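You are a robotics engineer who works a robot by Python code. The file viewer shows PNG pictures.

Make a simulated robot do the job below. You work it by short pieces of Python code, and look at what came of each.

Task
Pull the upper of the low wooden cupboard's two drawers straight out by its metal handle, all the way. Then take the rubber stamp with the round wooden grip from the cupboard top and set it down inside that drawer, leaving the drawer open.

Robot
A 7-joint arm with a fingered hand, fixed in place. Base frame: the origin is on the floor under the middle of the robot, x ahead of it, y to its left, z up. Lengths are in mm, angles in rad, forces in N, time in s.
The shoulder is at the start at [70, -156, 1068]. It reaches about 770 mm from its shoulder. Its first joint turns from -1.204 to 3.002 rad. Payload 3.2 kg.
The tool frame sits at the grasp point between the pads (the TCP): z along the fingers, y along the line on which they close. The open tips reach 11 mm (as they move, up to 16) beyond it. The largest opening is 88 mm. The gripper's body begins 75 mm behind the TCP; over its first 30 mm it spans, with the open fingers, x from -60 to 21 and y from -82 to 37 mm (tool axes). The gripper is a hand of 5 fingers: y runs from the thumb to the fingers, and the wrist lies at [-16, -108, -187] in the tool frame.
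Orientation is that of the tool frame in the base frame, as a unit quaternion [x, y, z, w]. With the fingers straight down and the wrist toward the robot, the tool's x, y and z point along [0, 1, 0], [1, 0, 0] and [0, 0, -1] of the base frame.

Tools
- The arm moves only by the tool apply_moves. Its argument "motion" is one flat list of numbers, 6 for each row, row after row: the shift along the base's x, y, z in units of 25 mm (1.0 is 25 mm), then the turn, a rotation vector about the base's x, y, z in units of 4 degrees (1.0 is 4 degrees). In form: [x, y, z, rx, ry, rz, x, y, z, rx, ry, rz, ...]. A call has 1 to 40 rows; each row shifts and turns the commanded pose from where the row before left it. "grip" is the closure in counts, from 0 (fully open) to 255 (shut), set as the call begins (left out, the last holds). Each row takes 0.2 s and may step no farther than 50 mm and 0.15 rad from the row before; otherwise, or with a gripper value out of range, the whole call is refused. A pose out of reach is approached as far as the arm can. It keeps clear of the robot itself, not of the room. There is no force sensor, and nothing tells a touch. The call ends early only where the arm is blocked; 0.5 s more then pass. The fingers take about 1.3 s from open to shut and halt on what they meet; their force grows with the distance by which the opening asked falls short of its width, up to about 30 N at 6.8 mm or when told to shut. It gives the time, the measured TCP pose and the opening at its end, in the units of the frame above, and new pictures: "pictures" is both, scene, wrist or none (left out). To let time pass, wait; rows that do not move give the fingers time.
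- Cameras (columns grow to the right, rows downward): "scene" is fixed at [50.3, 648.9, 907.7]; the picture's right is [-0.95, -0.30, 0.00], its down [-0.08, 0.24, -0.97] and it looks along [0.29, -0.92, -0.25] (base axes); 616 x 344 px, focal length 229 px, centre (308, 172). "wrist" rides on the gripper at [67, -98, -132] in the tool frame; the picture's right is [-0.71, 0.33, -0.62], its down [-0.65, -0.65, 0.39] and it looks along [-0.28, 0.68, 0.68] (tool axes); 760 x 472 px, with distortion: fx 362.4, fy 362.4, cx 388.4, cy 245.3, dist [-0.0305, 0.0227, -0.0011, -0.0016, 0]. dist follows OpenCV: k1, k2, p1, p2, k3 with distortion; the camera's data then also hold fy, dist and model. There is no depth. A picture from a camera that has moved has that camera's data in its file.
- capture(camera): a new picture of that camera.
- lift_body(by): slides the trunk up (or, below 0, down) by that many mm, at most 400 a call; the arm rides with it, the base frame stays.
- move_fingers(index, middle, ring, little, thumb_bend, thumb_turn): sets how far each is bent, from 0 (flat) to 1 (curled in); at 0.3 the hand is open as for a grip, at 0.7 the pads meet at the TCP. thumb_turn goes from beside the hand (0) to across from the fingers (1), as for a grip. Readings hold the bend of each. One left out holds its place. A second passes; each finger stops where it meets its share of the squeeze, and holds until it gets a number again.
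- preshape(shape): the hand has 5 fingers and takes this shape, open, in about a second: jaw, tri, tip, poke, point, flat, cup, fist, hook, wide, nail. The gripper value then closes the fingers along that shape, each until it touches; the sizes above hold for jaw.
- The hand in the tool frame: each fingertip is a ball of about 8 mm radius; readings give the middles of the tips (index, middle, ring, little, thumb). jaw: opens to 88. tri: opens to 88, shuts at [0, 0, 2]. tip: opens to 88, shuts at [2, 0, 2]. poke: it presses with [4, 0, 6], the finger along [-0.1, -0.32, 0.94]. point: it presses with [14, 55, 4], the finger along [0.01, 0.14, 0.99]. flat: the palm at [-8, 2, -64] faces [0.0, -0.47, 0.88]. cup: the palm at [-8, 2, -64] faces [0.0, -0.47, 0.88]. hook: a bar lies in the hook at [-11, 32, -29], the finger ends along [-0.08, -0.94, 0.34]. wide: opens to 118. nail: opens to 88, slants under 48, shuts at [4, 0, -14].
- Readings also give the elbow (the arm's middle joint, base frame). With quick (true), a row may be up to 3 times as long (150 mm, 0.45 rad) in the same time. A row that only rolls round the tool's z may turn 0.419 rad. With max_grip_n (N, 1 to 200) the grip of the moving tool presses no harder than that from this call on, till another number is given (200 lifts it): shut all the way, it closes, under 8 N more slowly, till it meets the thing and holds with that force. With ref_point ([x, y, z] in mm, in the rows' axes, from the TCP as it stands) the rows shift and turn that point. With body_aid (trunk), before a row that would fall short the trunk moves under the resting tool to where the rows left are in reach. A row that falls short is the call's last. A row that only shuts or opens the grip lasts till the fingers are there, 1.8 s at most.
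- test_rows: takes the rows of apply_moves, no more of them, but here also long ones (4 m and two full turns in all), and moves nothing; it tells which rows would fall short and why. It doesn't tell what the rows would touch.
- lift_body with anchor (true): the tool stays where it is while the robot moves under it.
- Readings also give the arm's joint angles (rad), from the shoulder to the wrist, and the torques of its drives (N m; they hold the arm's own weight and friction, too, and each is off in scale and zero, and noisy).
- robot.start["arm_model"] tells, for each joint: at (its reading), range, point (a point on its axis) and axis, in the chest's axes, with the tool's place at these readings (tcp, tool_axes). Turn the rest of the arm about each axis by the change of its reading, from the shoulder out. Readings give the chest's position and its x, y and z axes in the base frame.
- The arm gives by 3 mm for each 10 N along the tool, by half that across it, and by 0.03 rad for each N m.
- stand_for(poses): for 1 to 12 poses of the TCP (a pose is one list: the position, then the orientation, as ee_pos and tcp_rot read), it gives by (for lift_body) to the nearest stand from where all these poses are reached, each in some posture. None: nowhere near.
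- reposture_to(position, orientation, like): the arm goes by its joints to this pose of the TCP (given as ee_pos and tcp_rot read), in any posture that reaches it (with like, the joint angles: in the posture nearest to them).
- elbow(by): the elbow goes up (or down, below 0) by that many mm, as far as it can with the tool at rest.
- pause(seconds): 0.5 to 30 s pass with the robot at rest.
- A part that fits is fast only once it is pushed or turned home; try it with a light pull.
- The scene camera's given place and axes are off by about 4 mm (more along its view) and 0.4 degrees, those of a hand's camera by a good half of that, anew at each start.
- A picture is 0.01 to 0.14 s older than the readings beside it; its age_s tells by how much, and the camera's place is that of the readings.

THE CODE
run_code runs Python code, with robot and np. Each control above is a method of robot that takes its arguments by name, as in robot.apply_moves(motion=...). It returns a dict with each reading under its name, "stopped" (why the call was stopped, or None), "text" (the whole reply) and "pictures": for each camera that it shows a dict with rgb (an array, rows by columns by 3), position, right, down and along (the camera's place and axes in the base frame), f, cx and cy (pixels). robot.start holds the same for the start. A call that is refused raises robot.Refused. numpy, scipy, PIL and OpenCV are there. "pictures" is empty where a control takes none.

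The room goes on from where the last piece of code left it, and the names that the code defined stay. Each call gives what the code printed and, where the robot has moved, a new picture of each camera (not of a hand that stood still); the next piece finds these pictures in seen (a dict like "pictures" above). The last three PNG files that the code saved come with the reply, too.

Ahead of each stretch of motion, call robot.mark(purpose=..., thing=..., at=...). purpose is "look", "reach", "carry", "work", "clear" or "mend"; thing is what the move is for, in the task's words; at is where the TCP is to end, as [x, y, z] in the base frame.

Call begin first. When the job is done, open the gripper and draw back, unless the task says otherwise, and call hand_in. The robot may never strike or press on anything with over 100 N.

Request:
begin()

```text
The code runs in /workdir/runs/start0.
time: 0.0
ee_pos: [263.7, -369.6, 986.9]
tcp_rot: [0.707, 0.707, 0.0, 0.0]
gripper_width: 88.0
shape: jaw
bend: [0.3, 0.3, 0.3, 0.3, 0.3, 0.98]
fingertips: [[9.0, 49.9, -0.8], [-10.5, 51.3, 2.7], [-28.8, 51.3, -0.4], [-45.8, 47.2, -19.7], [0.0, -52.0, 1.8]]
joint angles: [2.429, -0.337, -1.588, 2.361, -1.775, 1.491, 1.124]
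joint torques: [5.98, -2.28, -3.48, -3.84, 0.84, 0.4, -0.01]
elbow: [230.8, -100.7, 1252.9]
trunk travel left (down, up): [-694.0, 146.0]
chest position: [0.5, -1.8, 1068.0]
chest axes: [[1.0, 0.0, -0.0001], [0.0, 1.0, 0.0013], [0.0001, -0.0013, 1.0]]
at 0 s; pictures: scene, wrist
```

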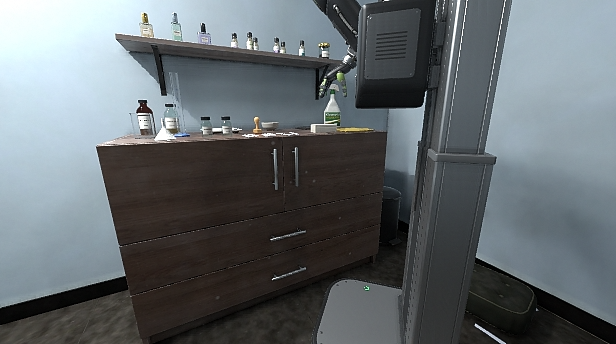

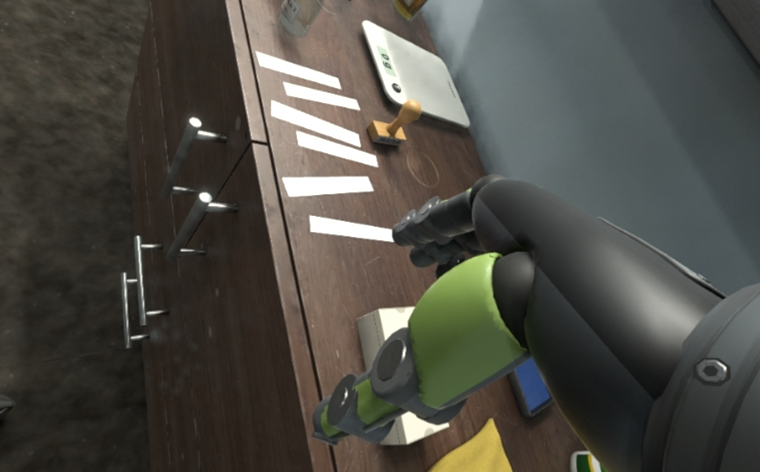

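```python
import numpy as np, cv2
from PIL import Image
s=robot.start
for k,v in s.items():
    if k!='pictures': print(k, v)
for c,p in s['pictures'].items():
    print(c,{k:v for k,v in p.items() if k!='rgb'})
Image.fromarray(s['pictures']['scene']['rgb']).resize((616*3,344*3),Image.LANCZOS).save('scene.png')
Image.fromarray(s['pictures']['wrist']['rgb']).resize((760*2,472*2),Image.LANCZOS).save('wrist.png')
```

```text
stopped None
text time: 0.0
ee_pos: [263.7, -369.6, 986.9]
tcp_rot: [0.707, 0.707, 0.0, 0.0]
gripper_width: 88.0
shape: jaw
bend: [0.3, 0.3, 0.3, 0.3, 0.3, 0.98]
fingertips: [[9.0, 49.9, -0.8], [-10.5, 51.3, 2.7], [-28.8, 51.3, -0.4], [-45.8, 47.2, -19.7], [0.0, -52.0, 1.8]]
joint angles: [2.429, -0.337, -1.588, 2.361, -1.775, 1.491, 1.124]
joint torques: [5.98, -2.28, -3.48, -3.84, 0.84, 0.4, -0.01]
elbow: [230.8, -100.7, 1252.9]
trunk travel left (down, up): [-694.0, 146.0]
chest position: [0.5, -1.8, 1068.0]
chest axes: [[1.0, 0.0, -0.0001], [0.0, 1.0, 0.0013], [0.0001, -0.0013, 1.0]]
time 0.0
ee_pos [263.7, -369.6, 986.9]
tcp_rot [0.707, 0.707, 0.0, 0.0]
gripper_width 88.0
shape jaw
bend [0.3, 0.3, 0.3, 0.3, 0.3, 0.98]
fingertips [[9.0, 49.9, -0.8], [-10.5, 51.3, 2.7], [-28.8, 51.3, -0.4], [-45.8, 47.2, -19.7], [0.0, -52.0, 1.8]]
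joint angles [2.429, -0.337, -1.588, 2.361, -1.775, 1.491, 1.124]
joint torques [5.98, -2.28, -3.48, -3.84, 0.84, 0.4, -0.01]
elbow [230.8, -100.7, 1252.9]
trunk travel left (down, up) [-694.0, 146.0]
chest position [0.5, -1.8, 1068.0]
chest axes [[1.0, 0.0, -0.0001], [0.0, 1.0, 0.0013], [0.0001, -0.0013, 1.0]]
arm_model {'at': [2.42863, -0.33755, -1.58877, 2.36143, -1.77448, 1.49051, 1.12382], 'range': [[-1.15192, 2.96706], [-0.40143, 2.56563], [-2.56563, 2.56563], [0.03491, 2.51327], [-2.86234, 2.86234], [-2.00713, 2.00713], [-3.00197, 3.00197]], 'point': [[69.8, -88.7, 0.4], [69.8, -154.4, 0.5], [115.8, -129.6, 53.6], [228.9, -98.4, 185.2], [216.5, -197.7, 173.4], [155.6, -382.7, 107.2], [188.7, -382.8, 63.3]], 'axis': [[0.0, -1.0, 0.0013], [0.7566, -0.0008, -0.6539], [0.617, 0.332, 0.7135], [0.7603, -0.0178, -0.6493], [-0.2959, -0.8994, -0.3219], [0.72, -0.4314, 0.5436], [0.602, -0.0014, -0.7985]], 'slides': [False, False, False, False, False, False, False], 'tcp': [263.4, -366.8, -79.6], 'tool_axes': [[0.0002, 1.0, -0.0016], [1.0, -0.0002, 0.0002], [0.0002, -0.0016, -1.0]]}
scene {'position': array([ 50.3, 648.9, 907.7]), 'right': array([-0.953 , -0.3029,  0.    ]), 'down': array([-0.0753,  0.2369, -0.9686]), 'along': array([ 0.2934, -0.9231, -0.2486]), 'f': 229.0, 'cx': 308.0, 'cy': 172.0, 'age_s': 0.1}
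wrist {'position': array([ 165.2, -302.6, 1118.7]), 'right': array([ 0.3323, -0.7076,  0.6237]), 'down': array([-0.6541, -0.6493, -0.3881]), 'along': array([ 0.6795, -0.279 , -0.6786]), 'f': 362.4, 'cx': 388.4, 'cy': 245.3, 'fy': 362.4, 'dist': array([-0.0305,  0.0227, -0.0011, -0.0016,  0.    ]), 'model': 'radial', 'age_s': 0.118}
at 0 s; pictures: scene.png, wrist.png
```

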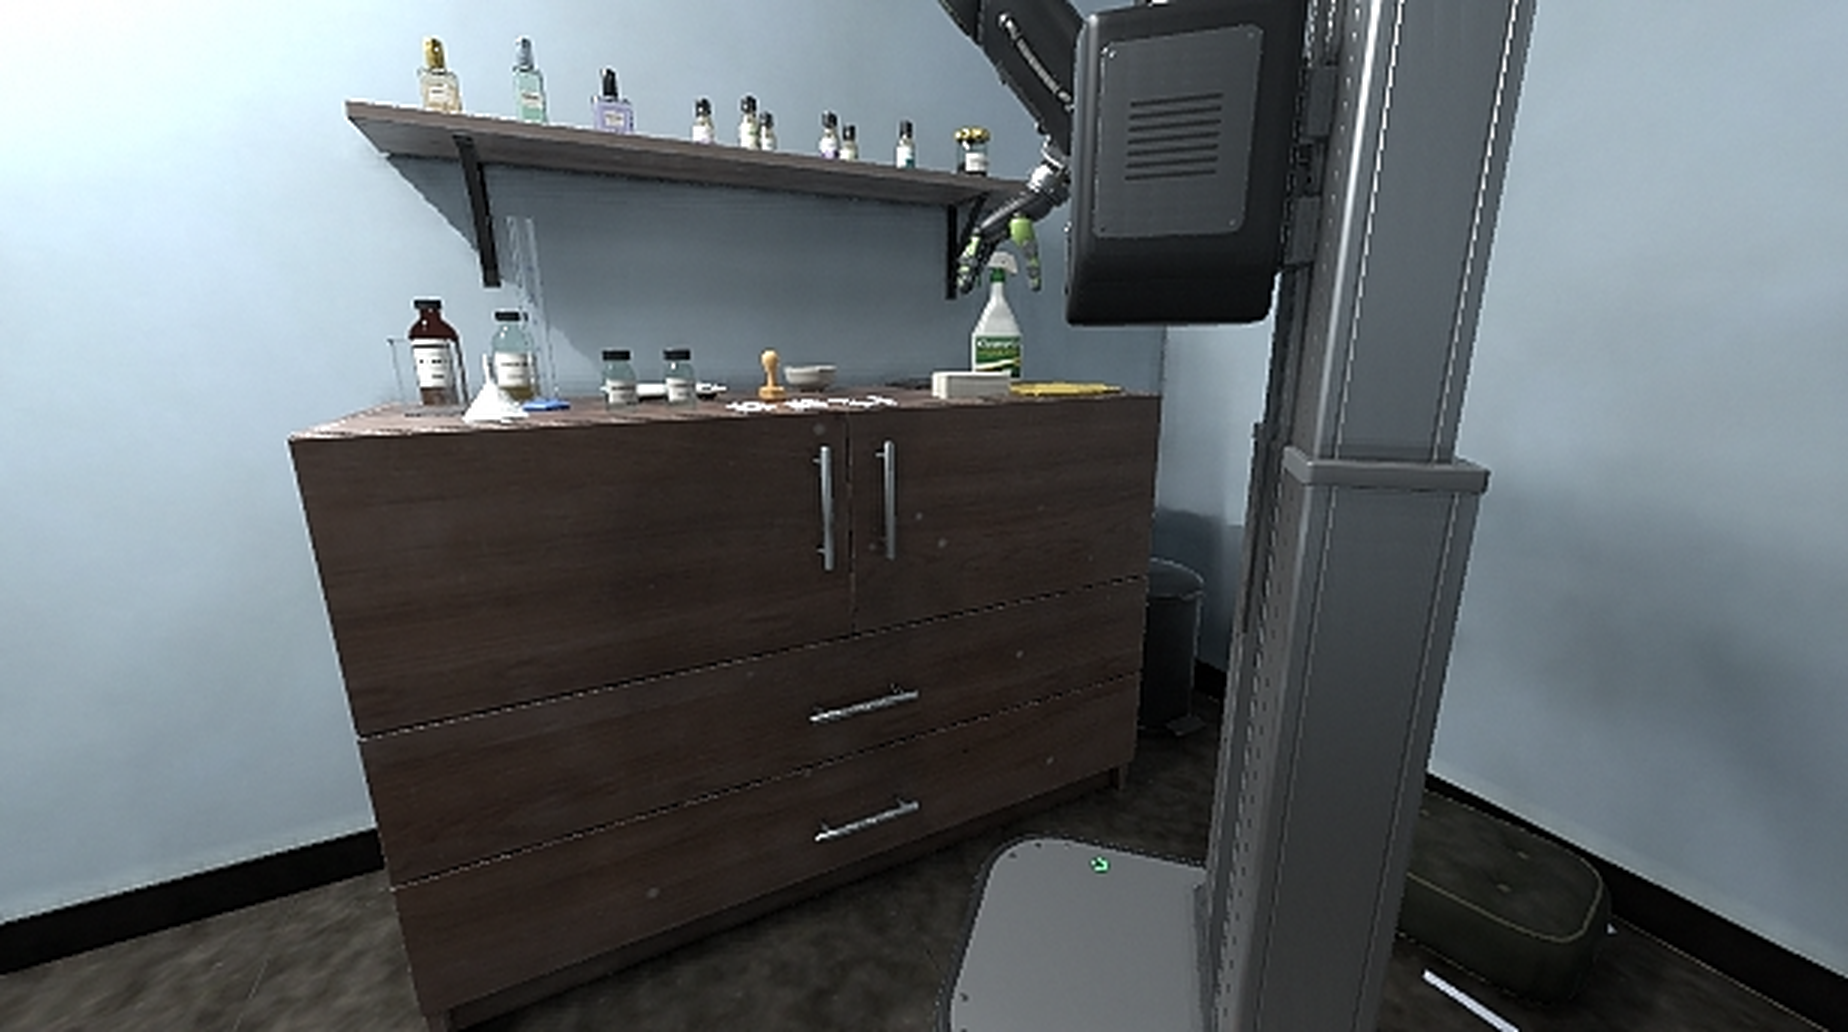

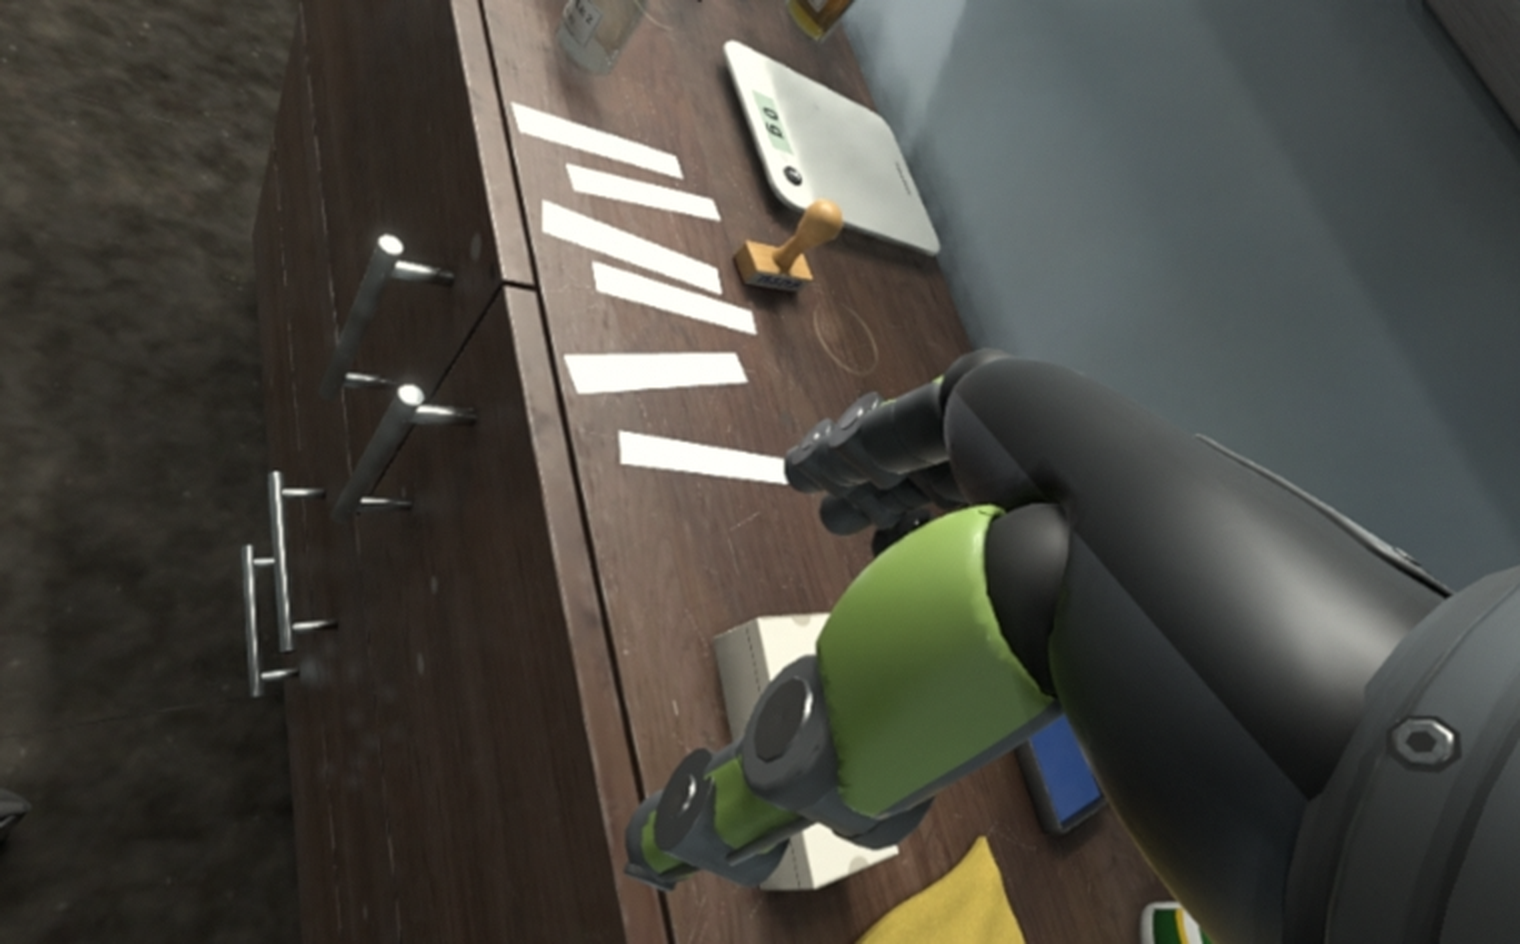

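```python
from scipy.spatial.transform import Rotation as R
P0=s['pictures']
def ray(p,u,v):
    if 'dist' in p:
        K=np.array([[p['f'],0,p['cx']],[0,p['fy'],p['cy']],[0,0,1]])
        x,y=cv2.undistortPoints(np.array([[[u,v]]],float),K,np.array(p['dist'],float))[0,0]
    else:
        x,y=(u-p['cx'])/p['f'],(v-p['cy'])/p['f']
    d=x*np.array(p['right'])+y*np.array(p['down'])+np.array(p['along'])
    return np.array(p['position'],float),d/np.linalg.norm(d)
def proj(p,X):
    X=np.atleast_2d(X).astype(float)-p['position']
    c=np.stack([X@p['right'],X@p['down'],X@p['along']],1)
    if 'dist' in p:
        K=np.array([[p['f'],0,p['cx']],[0,p['fy'],p['cy']],[0,0,1]])
        return cv2.projectPoints(c,np.zeros(3),np.zeros(3),K,np.array(p['dist'],float))[0][:,0]
    return np.stack([p['cx']+p['f']*c[:,0]/c[:,2],p['cy']+p['f']*c[:,1]/c[:,2]],1)
def tri(*rays):
    A=np.zeros((3,3));b=np.zeros(3)
    for o,d in rays:
        M=np.eye(3)-np.outer(d,d);A+=M;b+=M@o
    X=np.linalg.solve(A,b)
    return X,[round(float(np.linalg.norm(np.cross(X-o,d))),1) for o,d in rays]
def onz(r,z):
    o,d=r;return o+d*(z-o[2])/d[2]
def crop(p,x0,y0,x1,y1,k,name,gamma=1.0,grid=10):
    im=p['rgb'][y0:y1,x0:x1].astype(float)/255
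    im=(im**gamma*255).astype(np.uint8)
    im=cv2.resize(im,None,fx=k,fy=k,interpolation=cv2.INTER_CUBIC)
    im=np.ascontiguousarray(im)
    for x in range((x0//grid+1)*grid,x1,grid):
        X=int((x-x0+.5)*k);cv2.line(im,(X,0),(X,8),(255,255,0),1);cv2.putText(im,str(x),(X-12,20),0,0.4,(255,255,0),1)
    for y in range((y0//grid+1)*grid,y1,grid):
        Y=int((y-y0+.5)*k);cv2.line(im,(0,Y),(8,Y),(255,255,0),1);cv2.putText(im,str(y),(10,Y+4),0,0.4,(255,255,0),1)
    Image.fromarray(im).save(name)
crop(P0['scene'],230,105,330,200,10,'a.png',0.8)
crop(P0['scene'],250,210,330,295,11,'b.png',0.7)
crop(P0['wrist'],100,100,280,360,4,'c.png',0.7,20)
```

```text
at 0 s; pictures: a.png, b.png, c.png
```

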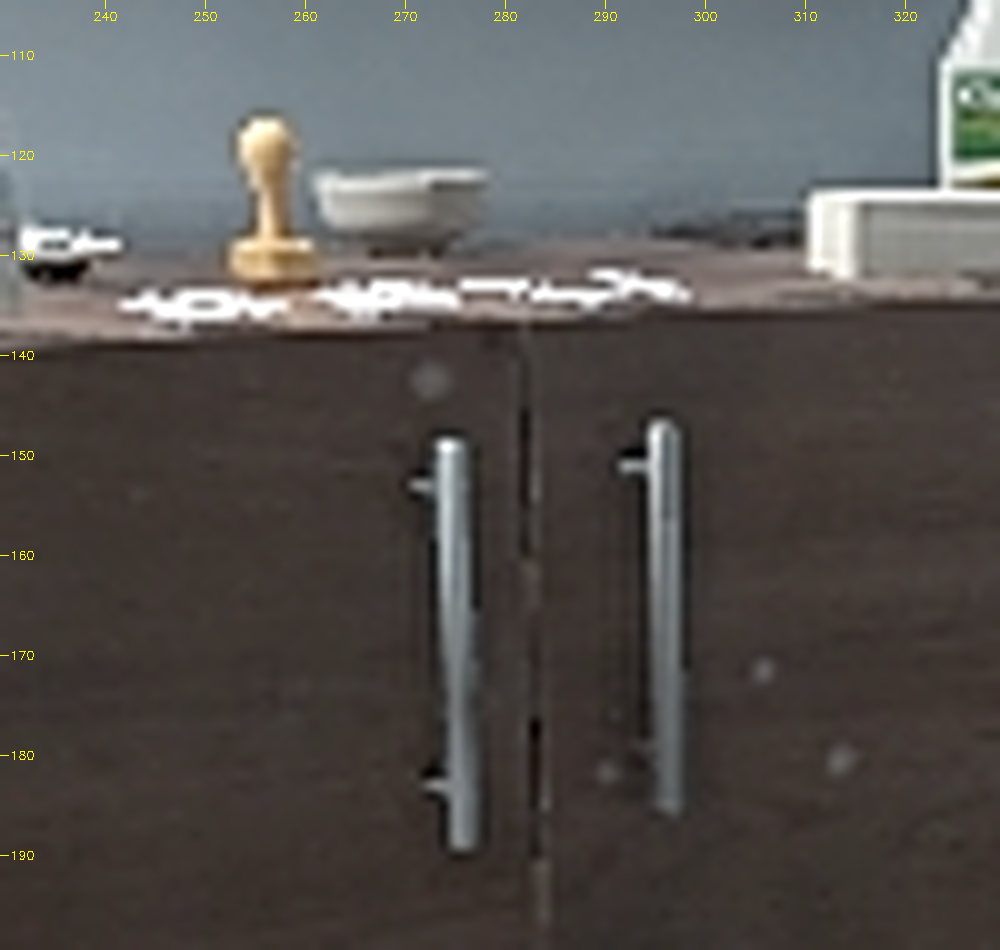

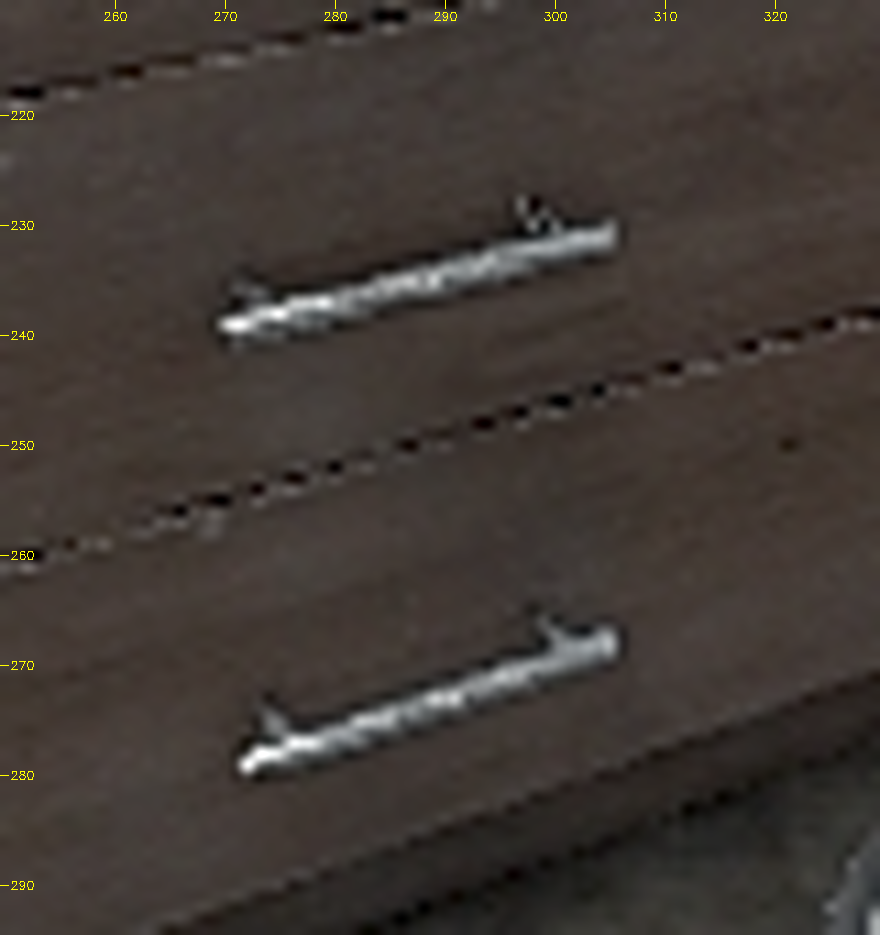

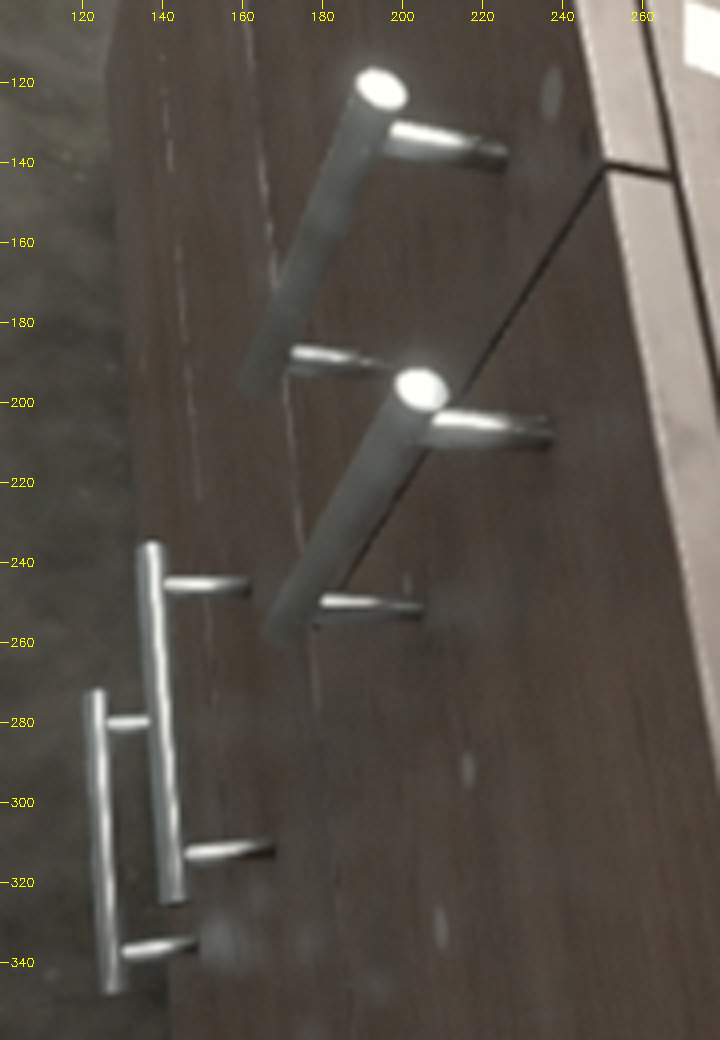

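```python
np.set_printoptions(precision=1,suppress=True)
S,W=P0['scene'],P0['wrist']
pts={'doorL_top':((274.6,148.7),(195,121.7)),
'doorR_top':((295.8,146.8),(205,196.5)),
'doorL_bot':((275.7,189.3),(163,197)),
'doorR_bot':((296.3,185.5),(169,259)),
'up_L':((270,239.3),(137,235.3)),
'up_R':((305.3,230.8),(143,325)),
'lo_L':((271.7,279.2),(123.3,272.3)),
'lo_R':((305.5,267.7),(128,347.5)),
'gap_top':((282,136.6),(250.7,141)),
'postUL':((271,235.3),(162,246.3)),
'postUR':((297,228.2),(168,311.5)),
'knob':((256.2,119.2),(411,110.5)),
}
T={}
for k,(a,b) in pts.items():
    X,e=tri(ray(S,*a),ray(W,*b));T[k]=X;print(k,X,e)
crop(W,340,80,460,190,8,'a.png',0.9)
```

```text
doorL_top [ 451.8 -175.   770.9] [0.1, 0.1]
doorR_top [ 385.9 -240.6  772.1] [0.5, 0.5]
doorL_bot [ 452.  -174.4  599.9] [1.4, 1.4]
doorR_bot [ 384.7 -241.2  602.6] [2.0, 2.0]
up_L [ 476.4 -147.   379.5] [0.6, 0.6]
up_R [ 355.4 -266.   378. ] [1.2, 1.2]
lo_L [ 476.3 -146.9  176.6] [0.1, 0.1]
lo_R [ 355.2 -266.5  179.1] [1.2, 1.2]
gap_top [ 445.7 -235.3  813.7] [0.6, 0.6]
postUL [ 491.8 -188.8  372.8] [0.4, 0.4]
postUR [ 399.5 -280.   376.3] [1.1, 1.1]
knob [ 623.4 -341.8  879.5] [0.7, 0.7]
at 0 s; pictures: a.png
```

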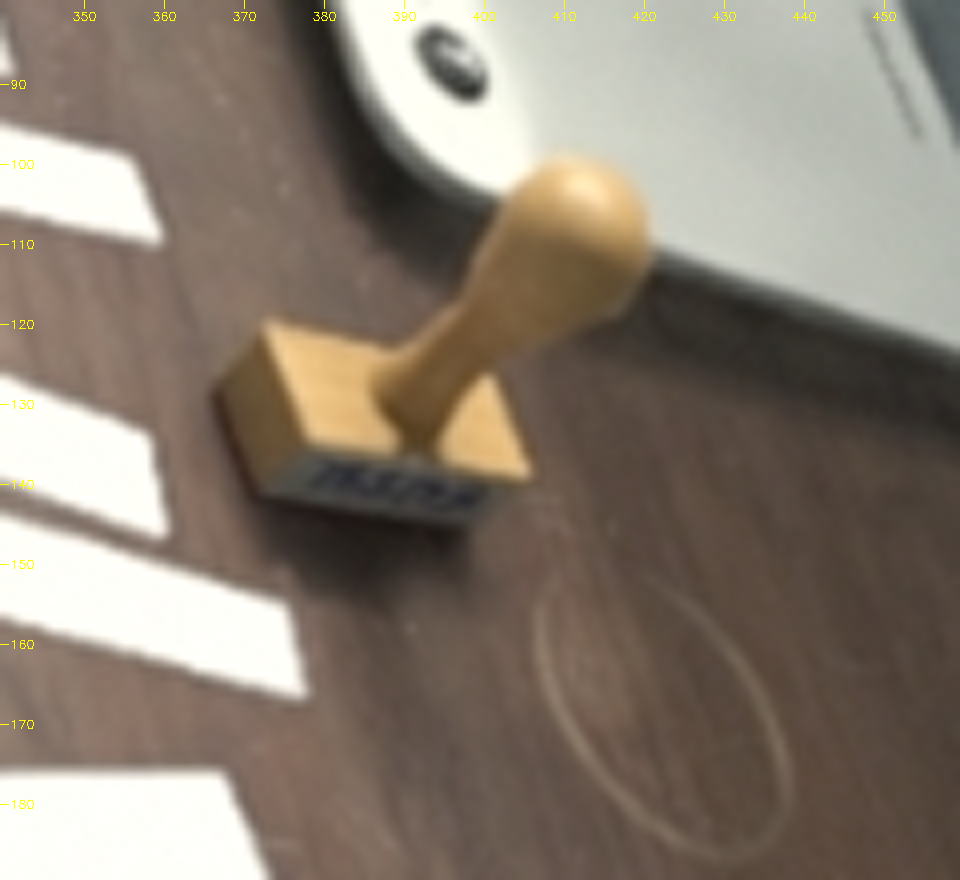

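```python
H=(T['up_L']+T['up_R'])/2
d=(T['up_L']-T['up_R'])+(T['lo_L']-T['lo_R'])+2*(T['doorL_top']-T['doorR_top']); d[2]=0
t=d/np.linalg.norm(d); n=np.array([-t[1],t[0],0]); ez=np.array([0,0,1.])
print(H,np.degrees(np.arctan2(t[1],t[0])))
def loc(X): X=np.array(X,float); return np.array([(X-H)@t,(X-H)@n,X[2]])
def onface(r,off=-41):
    o,d=r; return o+d*((H+off*n-o)@n)/(d@n)
for k,uv in {'TL':(289/3,438/3),'TR':(1160/3,396/3),'d1L':(357/3,740/3),'d1R':(1146/3,575/3),'d2L':(391/3,889/3),'d2R':(1141/3,673/3),'d3R':(1134/3,760/3),'d3L':(422/3,1017/3)}.items():
    X=onface(ray(S,uv[0]-.33,uv[1]-.33));print(k,X,loc(X))
for k,uv in {'plat1':(1010/3,845/3),'plat2':(945/3,1000/3),'plat3':(1200/3,865/3)}.items():
    for z in (0,50,100,150): print(k,z,onz(ray(S,*uv),z))
crop(S,300,0,520,344,4,'a.png',0.7,20)
# top corners of stamp base
for z in (828,832,836):
    print(z,[onz(ray(W,*uv),z) for uv in [(372.7,119.5),(378,134.5),(406,139),(400.5,125)]])
print([onz(ray(W,*uv),814) for uv in [(366.5,129),(372,141.5),(398,145.5)]])
```

```text
[ 415.9 -206.5  378.8] 44.70125913996534
TL [870.  185.2 812.7] [598.3 -41.  812.7]
TR [  26.8 -649.2  812.9] [-588.   -41.   812.9]
d1L [871.  186.2 470.5] [599.7 -41.  470.5]
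d1R [  24.9 -651.1  478.4] [-590.7  -41.   478.4]
d2L [871.4 186.6 268.7] [600.2 -41.  268.7]
d2R [  18.7 -657.3  273.2] [-599.4  -41.   273.2]
d3R [  17.8 -658.2   78.1] [-600.7  -41.    78.1]
d3L [870.4 185.6  72.5] [598.9 -41.   72.5]
plat1 0 [ 226.2 -430.9    0. ]
plat1 50 [ 216.5 -371.5   50. ]
plat1 100 [ 206.8 -312.   100. ]
plat1 150 [ 197.1 -252.5  150. ]
plat2 0 [256.2 -97.4   0. ]
plat2 50 [244.9 -56.3  50. ]
plat2 100 [233.5 -15.2 100. ]
plat2 150 [222.2  25.9 150. ]
plat3 0 [-106.2 -484.    -0. ]
plat3 50 [ -97.6 -421.6   50. ]
plat3 100 [ -89.  -359.2  100. ]
plat3 150 [ -80.4 -296.8  150. ]
828 [array([ 620. , -314.1,  828. ]), array([ 603.2, -332.8,  828. ]), array([ 648.4, -369.4,  828. ]), array([ 664.8, -350.4,  828. ])]
832 [array([ 613.8, -313.9,  832. ]), array([ 597.2, -332.3,  832. ]), array([ 641.8, -368.5,  832. ]), array([ 657.9, -349.7,  832. ])]
836 [array([ 607.5, -313.8,  836. ]), array([ 591.2, -331.9,  836. ]), array([ 635.1, -367.6,  836. ]), array([ 651., -349.,  836.])]
[array([ 613.2, -316.8,  814. ]), array([ 601.2, -333.7,  814. ]), array([ 642.2, -367.8,  814. ])]
at 0 s; pictures: a.png
```

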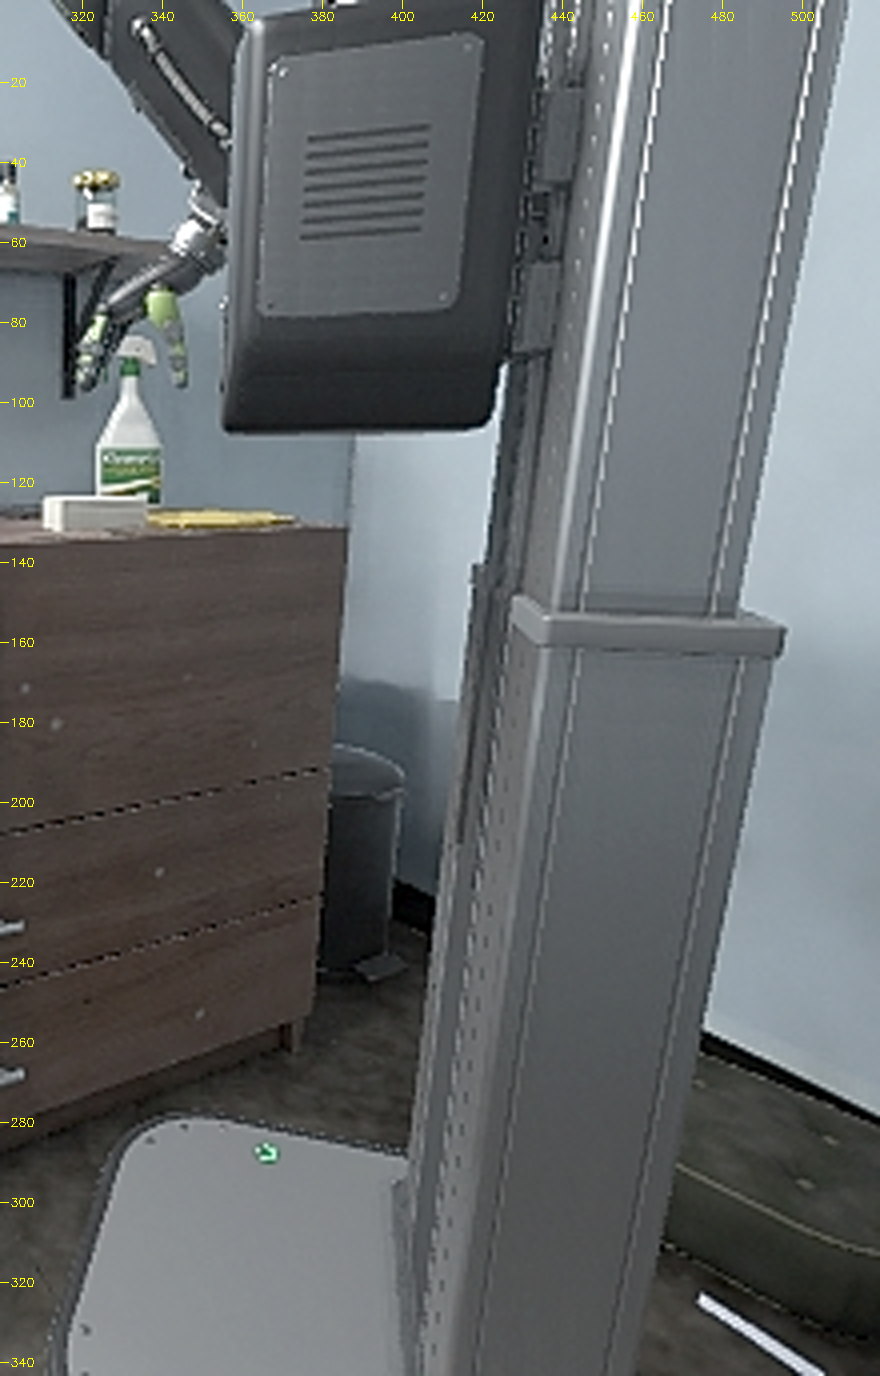

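```python
for uv in [(470,127),(425,25),(490,180)]:
    X=onz(ray(W,*uv),813);print(X,loc(X))
X=onz(ray(S,390/3-.33,403/3-.33),813);print(X,loc(X))
print('knob',loc(T['knob']))
AM=s['arm_model']
q0=np.array(AM['at']);PT=np.array(AM['point']);AX=np.array(AM['axis']);AX/=np.linalg.norm(AX,axis=1)[:,None]
RNG=np.array(AM['range']);TCP0=np.array(AM['tcp']);TA0=np.array(AM['tool_axes']).T
def fk(q,cz):
    Rm=np.eye(3);p=np.zeros(3);js=[]
    for i in range(7):
        js.append(Rm@PT[i]+p)
        Ri=R.from_rotvec(AX[i]*(q[i]-q0[i])).as_matrix()
        p=Rm@(PT[i]-Ri@PT[i])+p; Rm=Rm@Ri
    c=np.array([0.5,-1.8,cz])
    return Rm@TCP0+p+c,Rm@TA0,np.array(js)+c
print(fk(q0,1068))
def Rpitch(deg,yaw=0):
    a=np.radians(deg)
    z=-n*np.cos(a)-ez*np.sin(a);y=-n*np.sin(a)+ez*np.cos(a)
    return R.from_rotvec(ez*np.radians(yaw)).as_matrix()@np.stack([np.cross(y,z),y,z],1)
def quat(M): return R.from_matrix(M).as_quat()
BAR=np.array([-11,32,-29.])
for pit in (30,45,60,75):
    M=Rpitch(pit)
    for top in (250,300,350):
        poses=[list(H+n*sv-M@BAR)+list(quat(M)) for sv in (0,100,200,top)]
        r=robot.stand_for(poses=[[float(v) for v in p] for p in poses]);print(pit,top,r['text'])
```

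```text
[ 887.3 -471.3  813. ] [ 148.8 -519.8  813. ]
[1067.8 -265.4  813. ] [ 421.9 -500.4  813. ]
[ 794.7 -557.5  813. ] [  22.3 -515.9  813. ]
[1179.6 -134.   813. ] [ 593.8 -485.6  813. ]
knob [  52.3 -242.1  879.5]
(array([ 263.9, -368.6,  988.4]), array([[ 0.,  1.,  0.],
       [ 1., -0., -0.],
       [-0.,  0., -1.]]), array([[  70.3,  -90.5, 1068.4],
       [  70.3, -156.2, 1068.5],
       [ 116.3, -131.4, 1121.6],
       [ 229.4, -100.2, 1253.2],
       [ 217. , -199.5, 1241.4],
       [ 156.1, -384.5, 1175.2],
       [ 189.2, -384.6, 1131.3]]))
30 250 by: -500.0
30 300 by: None
30 350 by: None
45 250 by: -400.0
45 300 by: None
45 350 by: None
60 250 by: -300.0
60 300 by: -300.0
60 350 by: None
75 250 by: -200.0
75 300 by: -200.0
75 350 by: -200.0
at 0 s; pictures: scene, wrist
```

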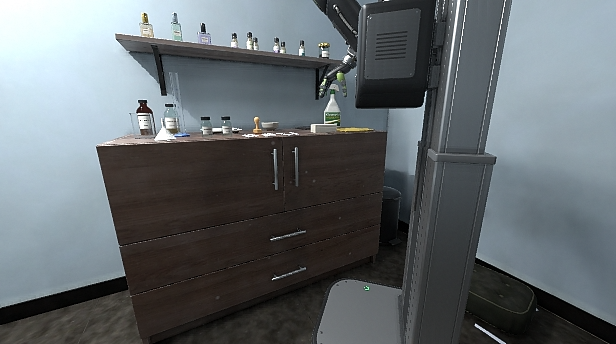

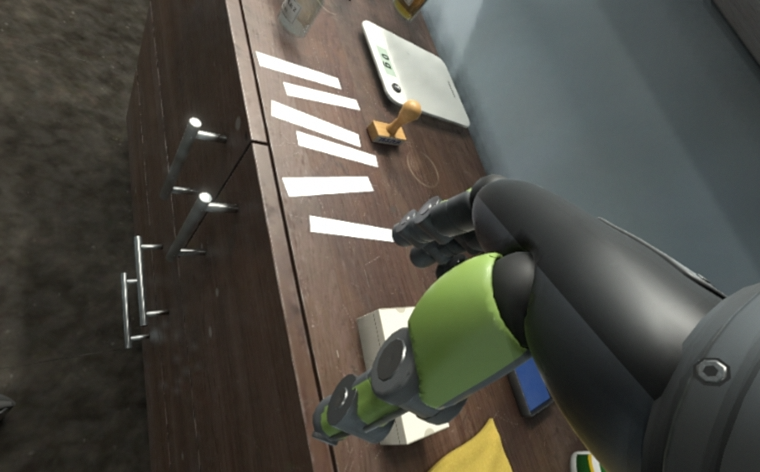

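```python
from scipy.optimize import least_squares
np.set_printoptions(precision=2,suppress=True,linewidth=170)
def ik(p,M,cz,qi,w=0.0,qr=None):
    qr=qi if qr is None else qr
    def f(q):
        a,b,_=fk(q,cz)
        return np.r_[(a-p),300*R.from_matrix(b@M.T).as_rotvec(),w*(q-qr)]
    r=least_squares(f,np.clip(qi,RNG[:,0]+.031,RNG[:,1]-.031),bounds=(RNG[:,0]+.03,RNG[:,1]-.03),max_nfev=60)
    return r.x,np.linalg.norm(r.fun[:6])
rng=np.random.default_rng(0)
for pit,cz in ((60,768),(70,768),(70,820)):
  M=Rpitch(pit)
  for sv in (0,170,340):
    p=H+n*sv-M@BAR
    sols=[]
    for k in range(14):
        q,e=ik(p,M,cz,rng.uniform(RNG[:,0],RNG[:,1]),0.01)
        if e<1: sols.append(q)
    print('pitch',pit,'cz',cz,'s',sv)
    for q in sorted(sols,key=lambda q:q[2]):
        js=fk(q,cz)[2];print('  ',q,'elb',js[3].round(),loc(js[3]).round(),'wr',js[5].round())
```

```text
pitch 60 cz 768 s 0
   [ 1.6  -0.37  0.04  1.79 -2.03 -1.28 -2.97] elb [302. -65. 748.] [ 19. 181. 748.] wr [272. -68. 446.]
   [ 1.6  -0.37  0.04  1.79 -2.04 -1.28 -2.97] elb [303. -66. 748.] [ 18. 180. 748.] wr [272. -68. 446.]
   [ 1.6  -0.37  0.04  1.79 -2.04 -1.28 -2.97] elb [303. -66. 748.] [ 18. 180. 748.] wr [272. -68. 446.]
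   [ 1.6  -0.37  0.04  1.79 -2.04 -1.28 -2.97] elb [303. -66. 748.] [ 18. 180. 748.] wr [272. -68. 446.]
   [ 1.6  -0.37  0.04  1.79 -2.04 -1.28 -2.97] elb [303. -66. 748.] [ 18. 180. 748.] wr [272. -68. 446.]
   [ 1.28  0.49  0.7   1.79 -2.83 -1.79  2.74] elb [ 282. -258.  683.] [-131.   58.  683.] wr [272. -68. 446.]
   [ 1.11  0.63  0.92  1.79  0.1   1.82 -0.57] elb [ 254. -285.  658.] [-170.   58.  658.] wr [272. -68. 446.]
   [ 0.62  0.77  1.5   1.79  2.83 -1.79  2.23] elb [ 184. -310.  607.] [-238.   90.  607.] wr [272. -68. 446.]
   [ 0.52  0.77  1.62  1.79 -0.39  1.76 -0.97] elb [ 169. -310.  598.] [-249.  100.  598.] wr [272. -68. 446.]
   [-0.06  0.58  2.3   1.79 -0.82  1.53 -1.3 ] elb [  76. -276.  549.] [-291.  190.  549.] wr [272. -68. 446.]
pitch 60 cz 768 s 170
   [ 1.36 -0.37  0.44  1.78  1.16  1.81  0.15] elb [287. -55. 696.] [ 15. 198. 696.] wr [152.  53. 446.]
   [ 1.28 -0.23  0.52  1.78  1.    1.93  0.09] elb [292. -86. 676.] [ -4. 172. 676.] wr [152.  53. 446.]
   [ 1.25 -0.18  0.56  1.78  0.94  1.97  0.06] elb [292. -98. 669.] [-12. 164. 669.] wr [152.  53. 446.]
   [ 1.24 -0.17  0.56  1.78  0.93  1.98  0.05] elb [ 292. -100.  667.] [-13. 163. 667.] wr [152.  53. 446.]
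   [ 1.24 -0.17  0.56  1.78  0.93  1.98  0.05] elb [ 292. -100.  667.] [-13. 163. 667.] wr [152.  53. 446.]
   [ 0.    0.41  1.82  1.78  2.21 -1.98  1.99] elb [  78. -230.  529.] [-256.  221.  529.] wr [152.  53. 446.]
   [-0.13  0.37  1.95  1.78 -1.06  1.88 -1.22] elb [  49. -221.  528.] [-271.  248.  528.] wr [152.  53. 446.]
   [-0.44  0.19  2.26  1.78  1.77 -1.62  1.82] elb [ -18. -182.  536.] [-291.  323.  536.] wr [152.  53. 446.]
pitch 60 cz 768 s 340
   [-0.41 -0.08  1.87  1.37 -1.42  1.98 -1.1 ] elb [ -19. -111.  539.] [-242.  374.  539.] wr [ 32. 174. 446.]
   [-0.43 -0.08  1.89  1.37  1.69 -1.96  2.04] elb [ -24. -109.  542.] [-244.  379.  542.] wr [ 32. 174. 446.]
   [-0.65 -0.18  2.11  1.37 -1.74  1.76 -1.1 ] elb [-63. -87. 568.] [-257.  422.  568.] wr [ 32. 174. 446.]
pitch 70 cz 768 s 0
   [ 1.75 -0.37  0.05  1.91 -2.08 -1.06 -2.95] elb [303. -65. 782.] [ 19. 180. 782.] wr [282. -78. 479.]
   [ 1.74 -0.23  0.12  1.91  0.99  1.16  0.12] elb [313. -95. 781.] [  5. 152. 781.] wr [282. -78. 479.]
   [ 1.72 -0.13  0.17  1.91  0.93  1.23  0.07] elb [ 317. -118.  778.] [ -8. 132. 778.] wr [282. -78. 479.]
   [ 1.72 -0.13  0.18  1.91  0.93  1.23  0.07] elb [ 318. -120.  778.] [ -9. 131. 778.] wr [282. -78. 479.]
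   [ 1.68  0.06  0.28  1.91  0.81  1.35 -0.04] elb [ 320. -164.  768.] [-38.  98. 768.] wr [282. -78. 479.]
   [ 1.58  0.32  0.45  1.91  0.63  1.51 -0.22] elb [ 311. -222.  745.] [-86.  63. 745.] wr [282. -78. 479.]
   [ 1.57  0.34  0.47  1.91 -2.54 -1.52  2.91] elb [ 309. -228.  742.] [-91.  60. 742.] wr [282. -78. 479.]
   [ 0.25  0.81  2.    1.91  2.77 -1.64  1.96] elb [ 129. -318.  587.] [-282.  123.  587.] wr [282. -78. 479.]
   [-0.2   0.5   2.54  1.91  2.42 -1.43  1.62] elb [  48. -261.  543.] [-300.  220.  543.] wr [282. -78. 479.]
pitch 70 cz 768 s 170
   [ 1.49 -0.3   0.51  1.93  1.13  1.66  0.15] elb [301. -69. 725.] [ 15. 178. 725.] wr [162.  42. 479.]
   [ 1.47 -0.26  0.53  1.93  1.09  1.69  0.13] elb [303. -79. 720.] [ 10. 170. 720.] wr [162.  42. 479.]
   [ 1.29  0.01  0.67  1.93  0.81  1.91 -0.03] elb [ 303. -140.  677.] [-34. 127. 677.] wr [162.  42. 479.]
   [ 1.22  0.09  0.73  1.93  0.71  1.98 -0.1 ] elb [ 297. -159.  662.] [-52. 117. 662.] wr [162.  42. 479.]
   [ 0.06  0.48  1.8   1.93 -0.71  1.98 -1.15] elb [  92. -248.  537.] [-259.  199.  537.] wr [162.  42. 479.]
   [ 0.06  0.48  1.8   1.93 -0.71  1.98 -1.15] elb [  92. -248.  537.] [-259.  199.  537.] wr [162.  42. 479.]
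   [ 0.06  0.48  1.8   1.93 -0.71  1.98 -1.15] elb [  92. -248.  537.] [-259.  199.  537.] wr [162.  42. 479.]
   [-0.53  0.16  2.35  1.93  1.88 -1.52  1.69] elb [ -38. -176.  544.] [-302.  341.  544.] wr [162.  42. 479.]
pitch 70 cz 768 s 340
   [-0.38  0.    1.82  1.57 -1.24  1.98 -1.16] elb [ -15. -130.  535.] [-252.  357.  535.] wr [ 43. 163. 479.]
pitch 70 cz 820 s 0
   [ 1.53 -0.37 -0.03  1.69  1.07  1.06  0.18] elb [301. -67. 782.] [ 16. 180. 782.] wr [282. -78. 479.]
   [ 1.53 -0.35 -0.01  1.69 -2.09 -1.07 -2.97] elb [302. -71. 782.] [ 14. 176. 782.] wr [282. -78. 479.]
   [ 1.4   0.24  0.44  1.69  0.6   1.45 -0.19] elb [ 307. -205.  754.] [-77.  78. 754.] wr [282. -78. 479.]
   [ 0.99  0.66  1.03  1.7   0.11  1.61 -0.62] elb [ 239. -290.  693.] [-184.   65.  693.] wr [282. -78. 479.]
   [ 0.95  0.68  1.08  1.7   0.07  1.61 -0.65] elb [ 233. -293.  689.] [-191.   67.  689.] wr [282. -78. 479.]
   [ 0.71  0.74  1.38  1.69 -0.11  1.61 -0.81] elb [ 198. -304.  664.] [-224.   84.  664.] wr [282. -78. 479.]
   [ 0.44  0.75  1.71  1.69 -0.3   1.58 -0.98] elb [ 159. -305.  640.] [-252.  111.  640.] wr [282. -78. 479.]
   [ 0.15  0.68  2.07  1.69  2.65 -1.5   1.99] elb [ 115. -293.  616.] [-274.  151.  616.] wr [282. -78. 479.]
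   [-0.06  0.55  2.34  1.69  2.47 -1.41  1.84] elb [  77. -269.  597.] [-285.  194.  597.] wr [282. -78. 479.]
pitch 70 cz 820 s 170
   [ 1.32 -0.36  0.39  1.71  1.1   1.59  0.14] elb [286. -59. 738.] [ 11. 196. 738.] wr [162.  42. 479.]
   [ 1.3  -0.32  0.41  1.71  1.06  1.62  0.12] elb [287. -67. 734.] [  7. 190. 734.] wr [162.  42. 479.]
   [ 1.03  0.1   0.73  1.71 -2.59 -1.92  2.97] elb [ 274. -161.  675.] [-69. 132. 675.] wr [162.  42. 479.]
   [ 1.03  0.1   0.73  1.71 -2.59 -1.92  2.97] elb [ 274. -161.  675.] [-69. 132. 675.] wr [162.  42. 479.]
   [ 0.33  0.44  1.5   1.71 -0.4   1.97 -0.84] elb [ 146. -237.  596.] [-214.  168.  596.] wr [162.  42. 479.]
   [ 0.14  0.44  1.7   1.71  2.54 -1.9   2.16] elb [ 107. -236.  586.] [-241.  196.  586.] wr [162.  42. 479.]
   [ 0.07  0.43  1.78  1.71  2.46 -1.86  2.11] elb [  92. -234.  584.] [-249.  208.  584.] wr [162.  42. 479.]
   [-0.12  0.37  1.98  1.71  2.28 -1.76  2.  ] elb [  53. -223.  580.] [-269.  244.  580.] wr [162.  42. 479.]
pitch 70 cz 820 s 340
   [-0.21 -0.02  1.71  1.34 -0.99  1.98 -0.95] elb [  22. -124.  577.] [-222.  336.  577.] wr [ 43. 163. 479.]
   [-0.21 -0.02  1.72  1.34 -1.    1.98 -0.95] elb [  21. -124.  577.] [-222.  336.  577.] wr [ 43. 163. 479.]
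   [-0.51 -0.11  2.03  1.34  1.74 -1.74  2.1 ] elb [ -37. -103.  601.] [-250.  392.  601.] wr [ 43. 163. 479.]
   [-0.68 -0.22  2.23  1.34  1.49 -1.57  2.09] elb [-66. -80. 625.] [-254.  428.  625.] wr [ 43. 163. 479.]
   [-0.84 -0.36  2.41  1.34  1.23 -1.4   2.13] elb [-84. -51. 654.] [-246.  462.  654.] wr [ 43. 163. 479.]
at 0 s; pictures: none, as the robot has not moved
```

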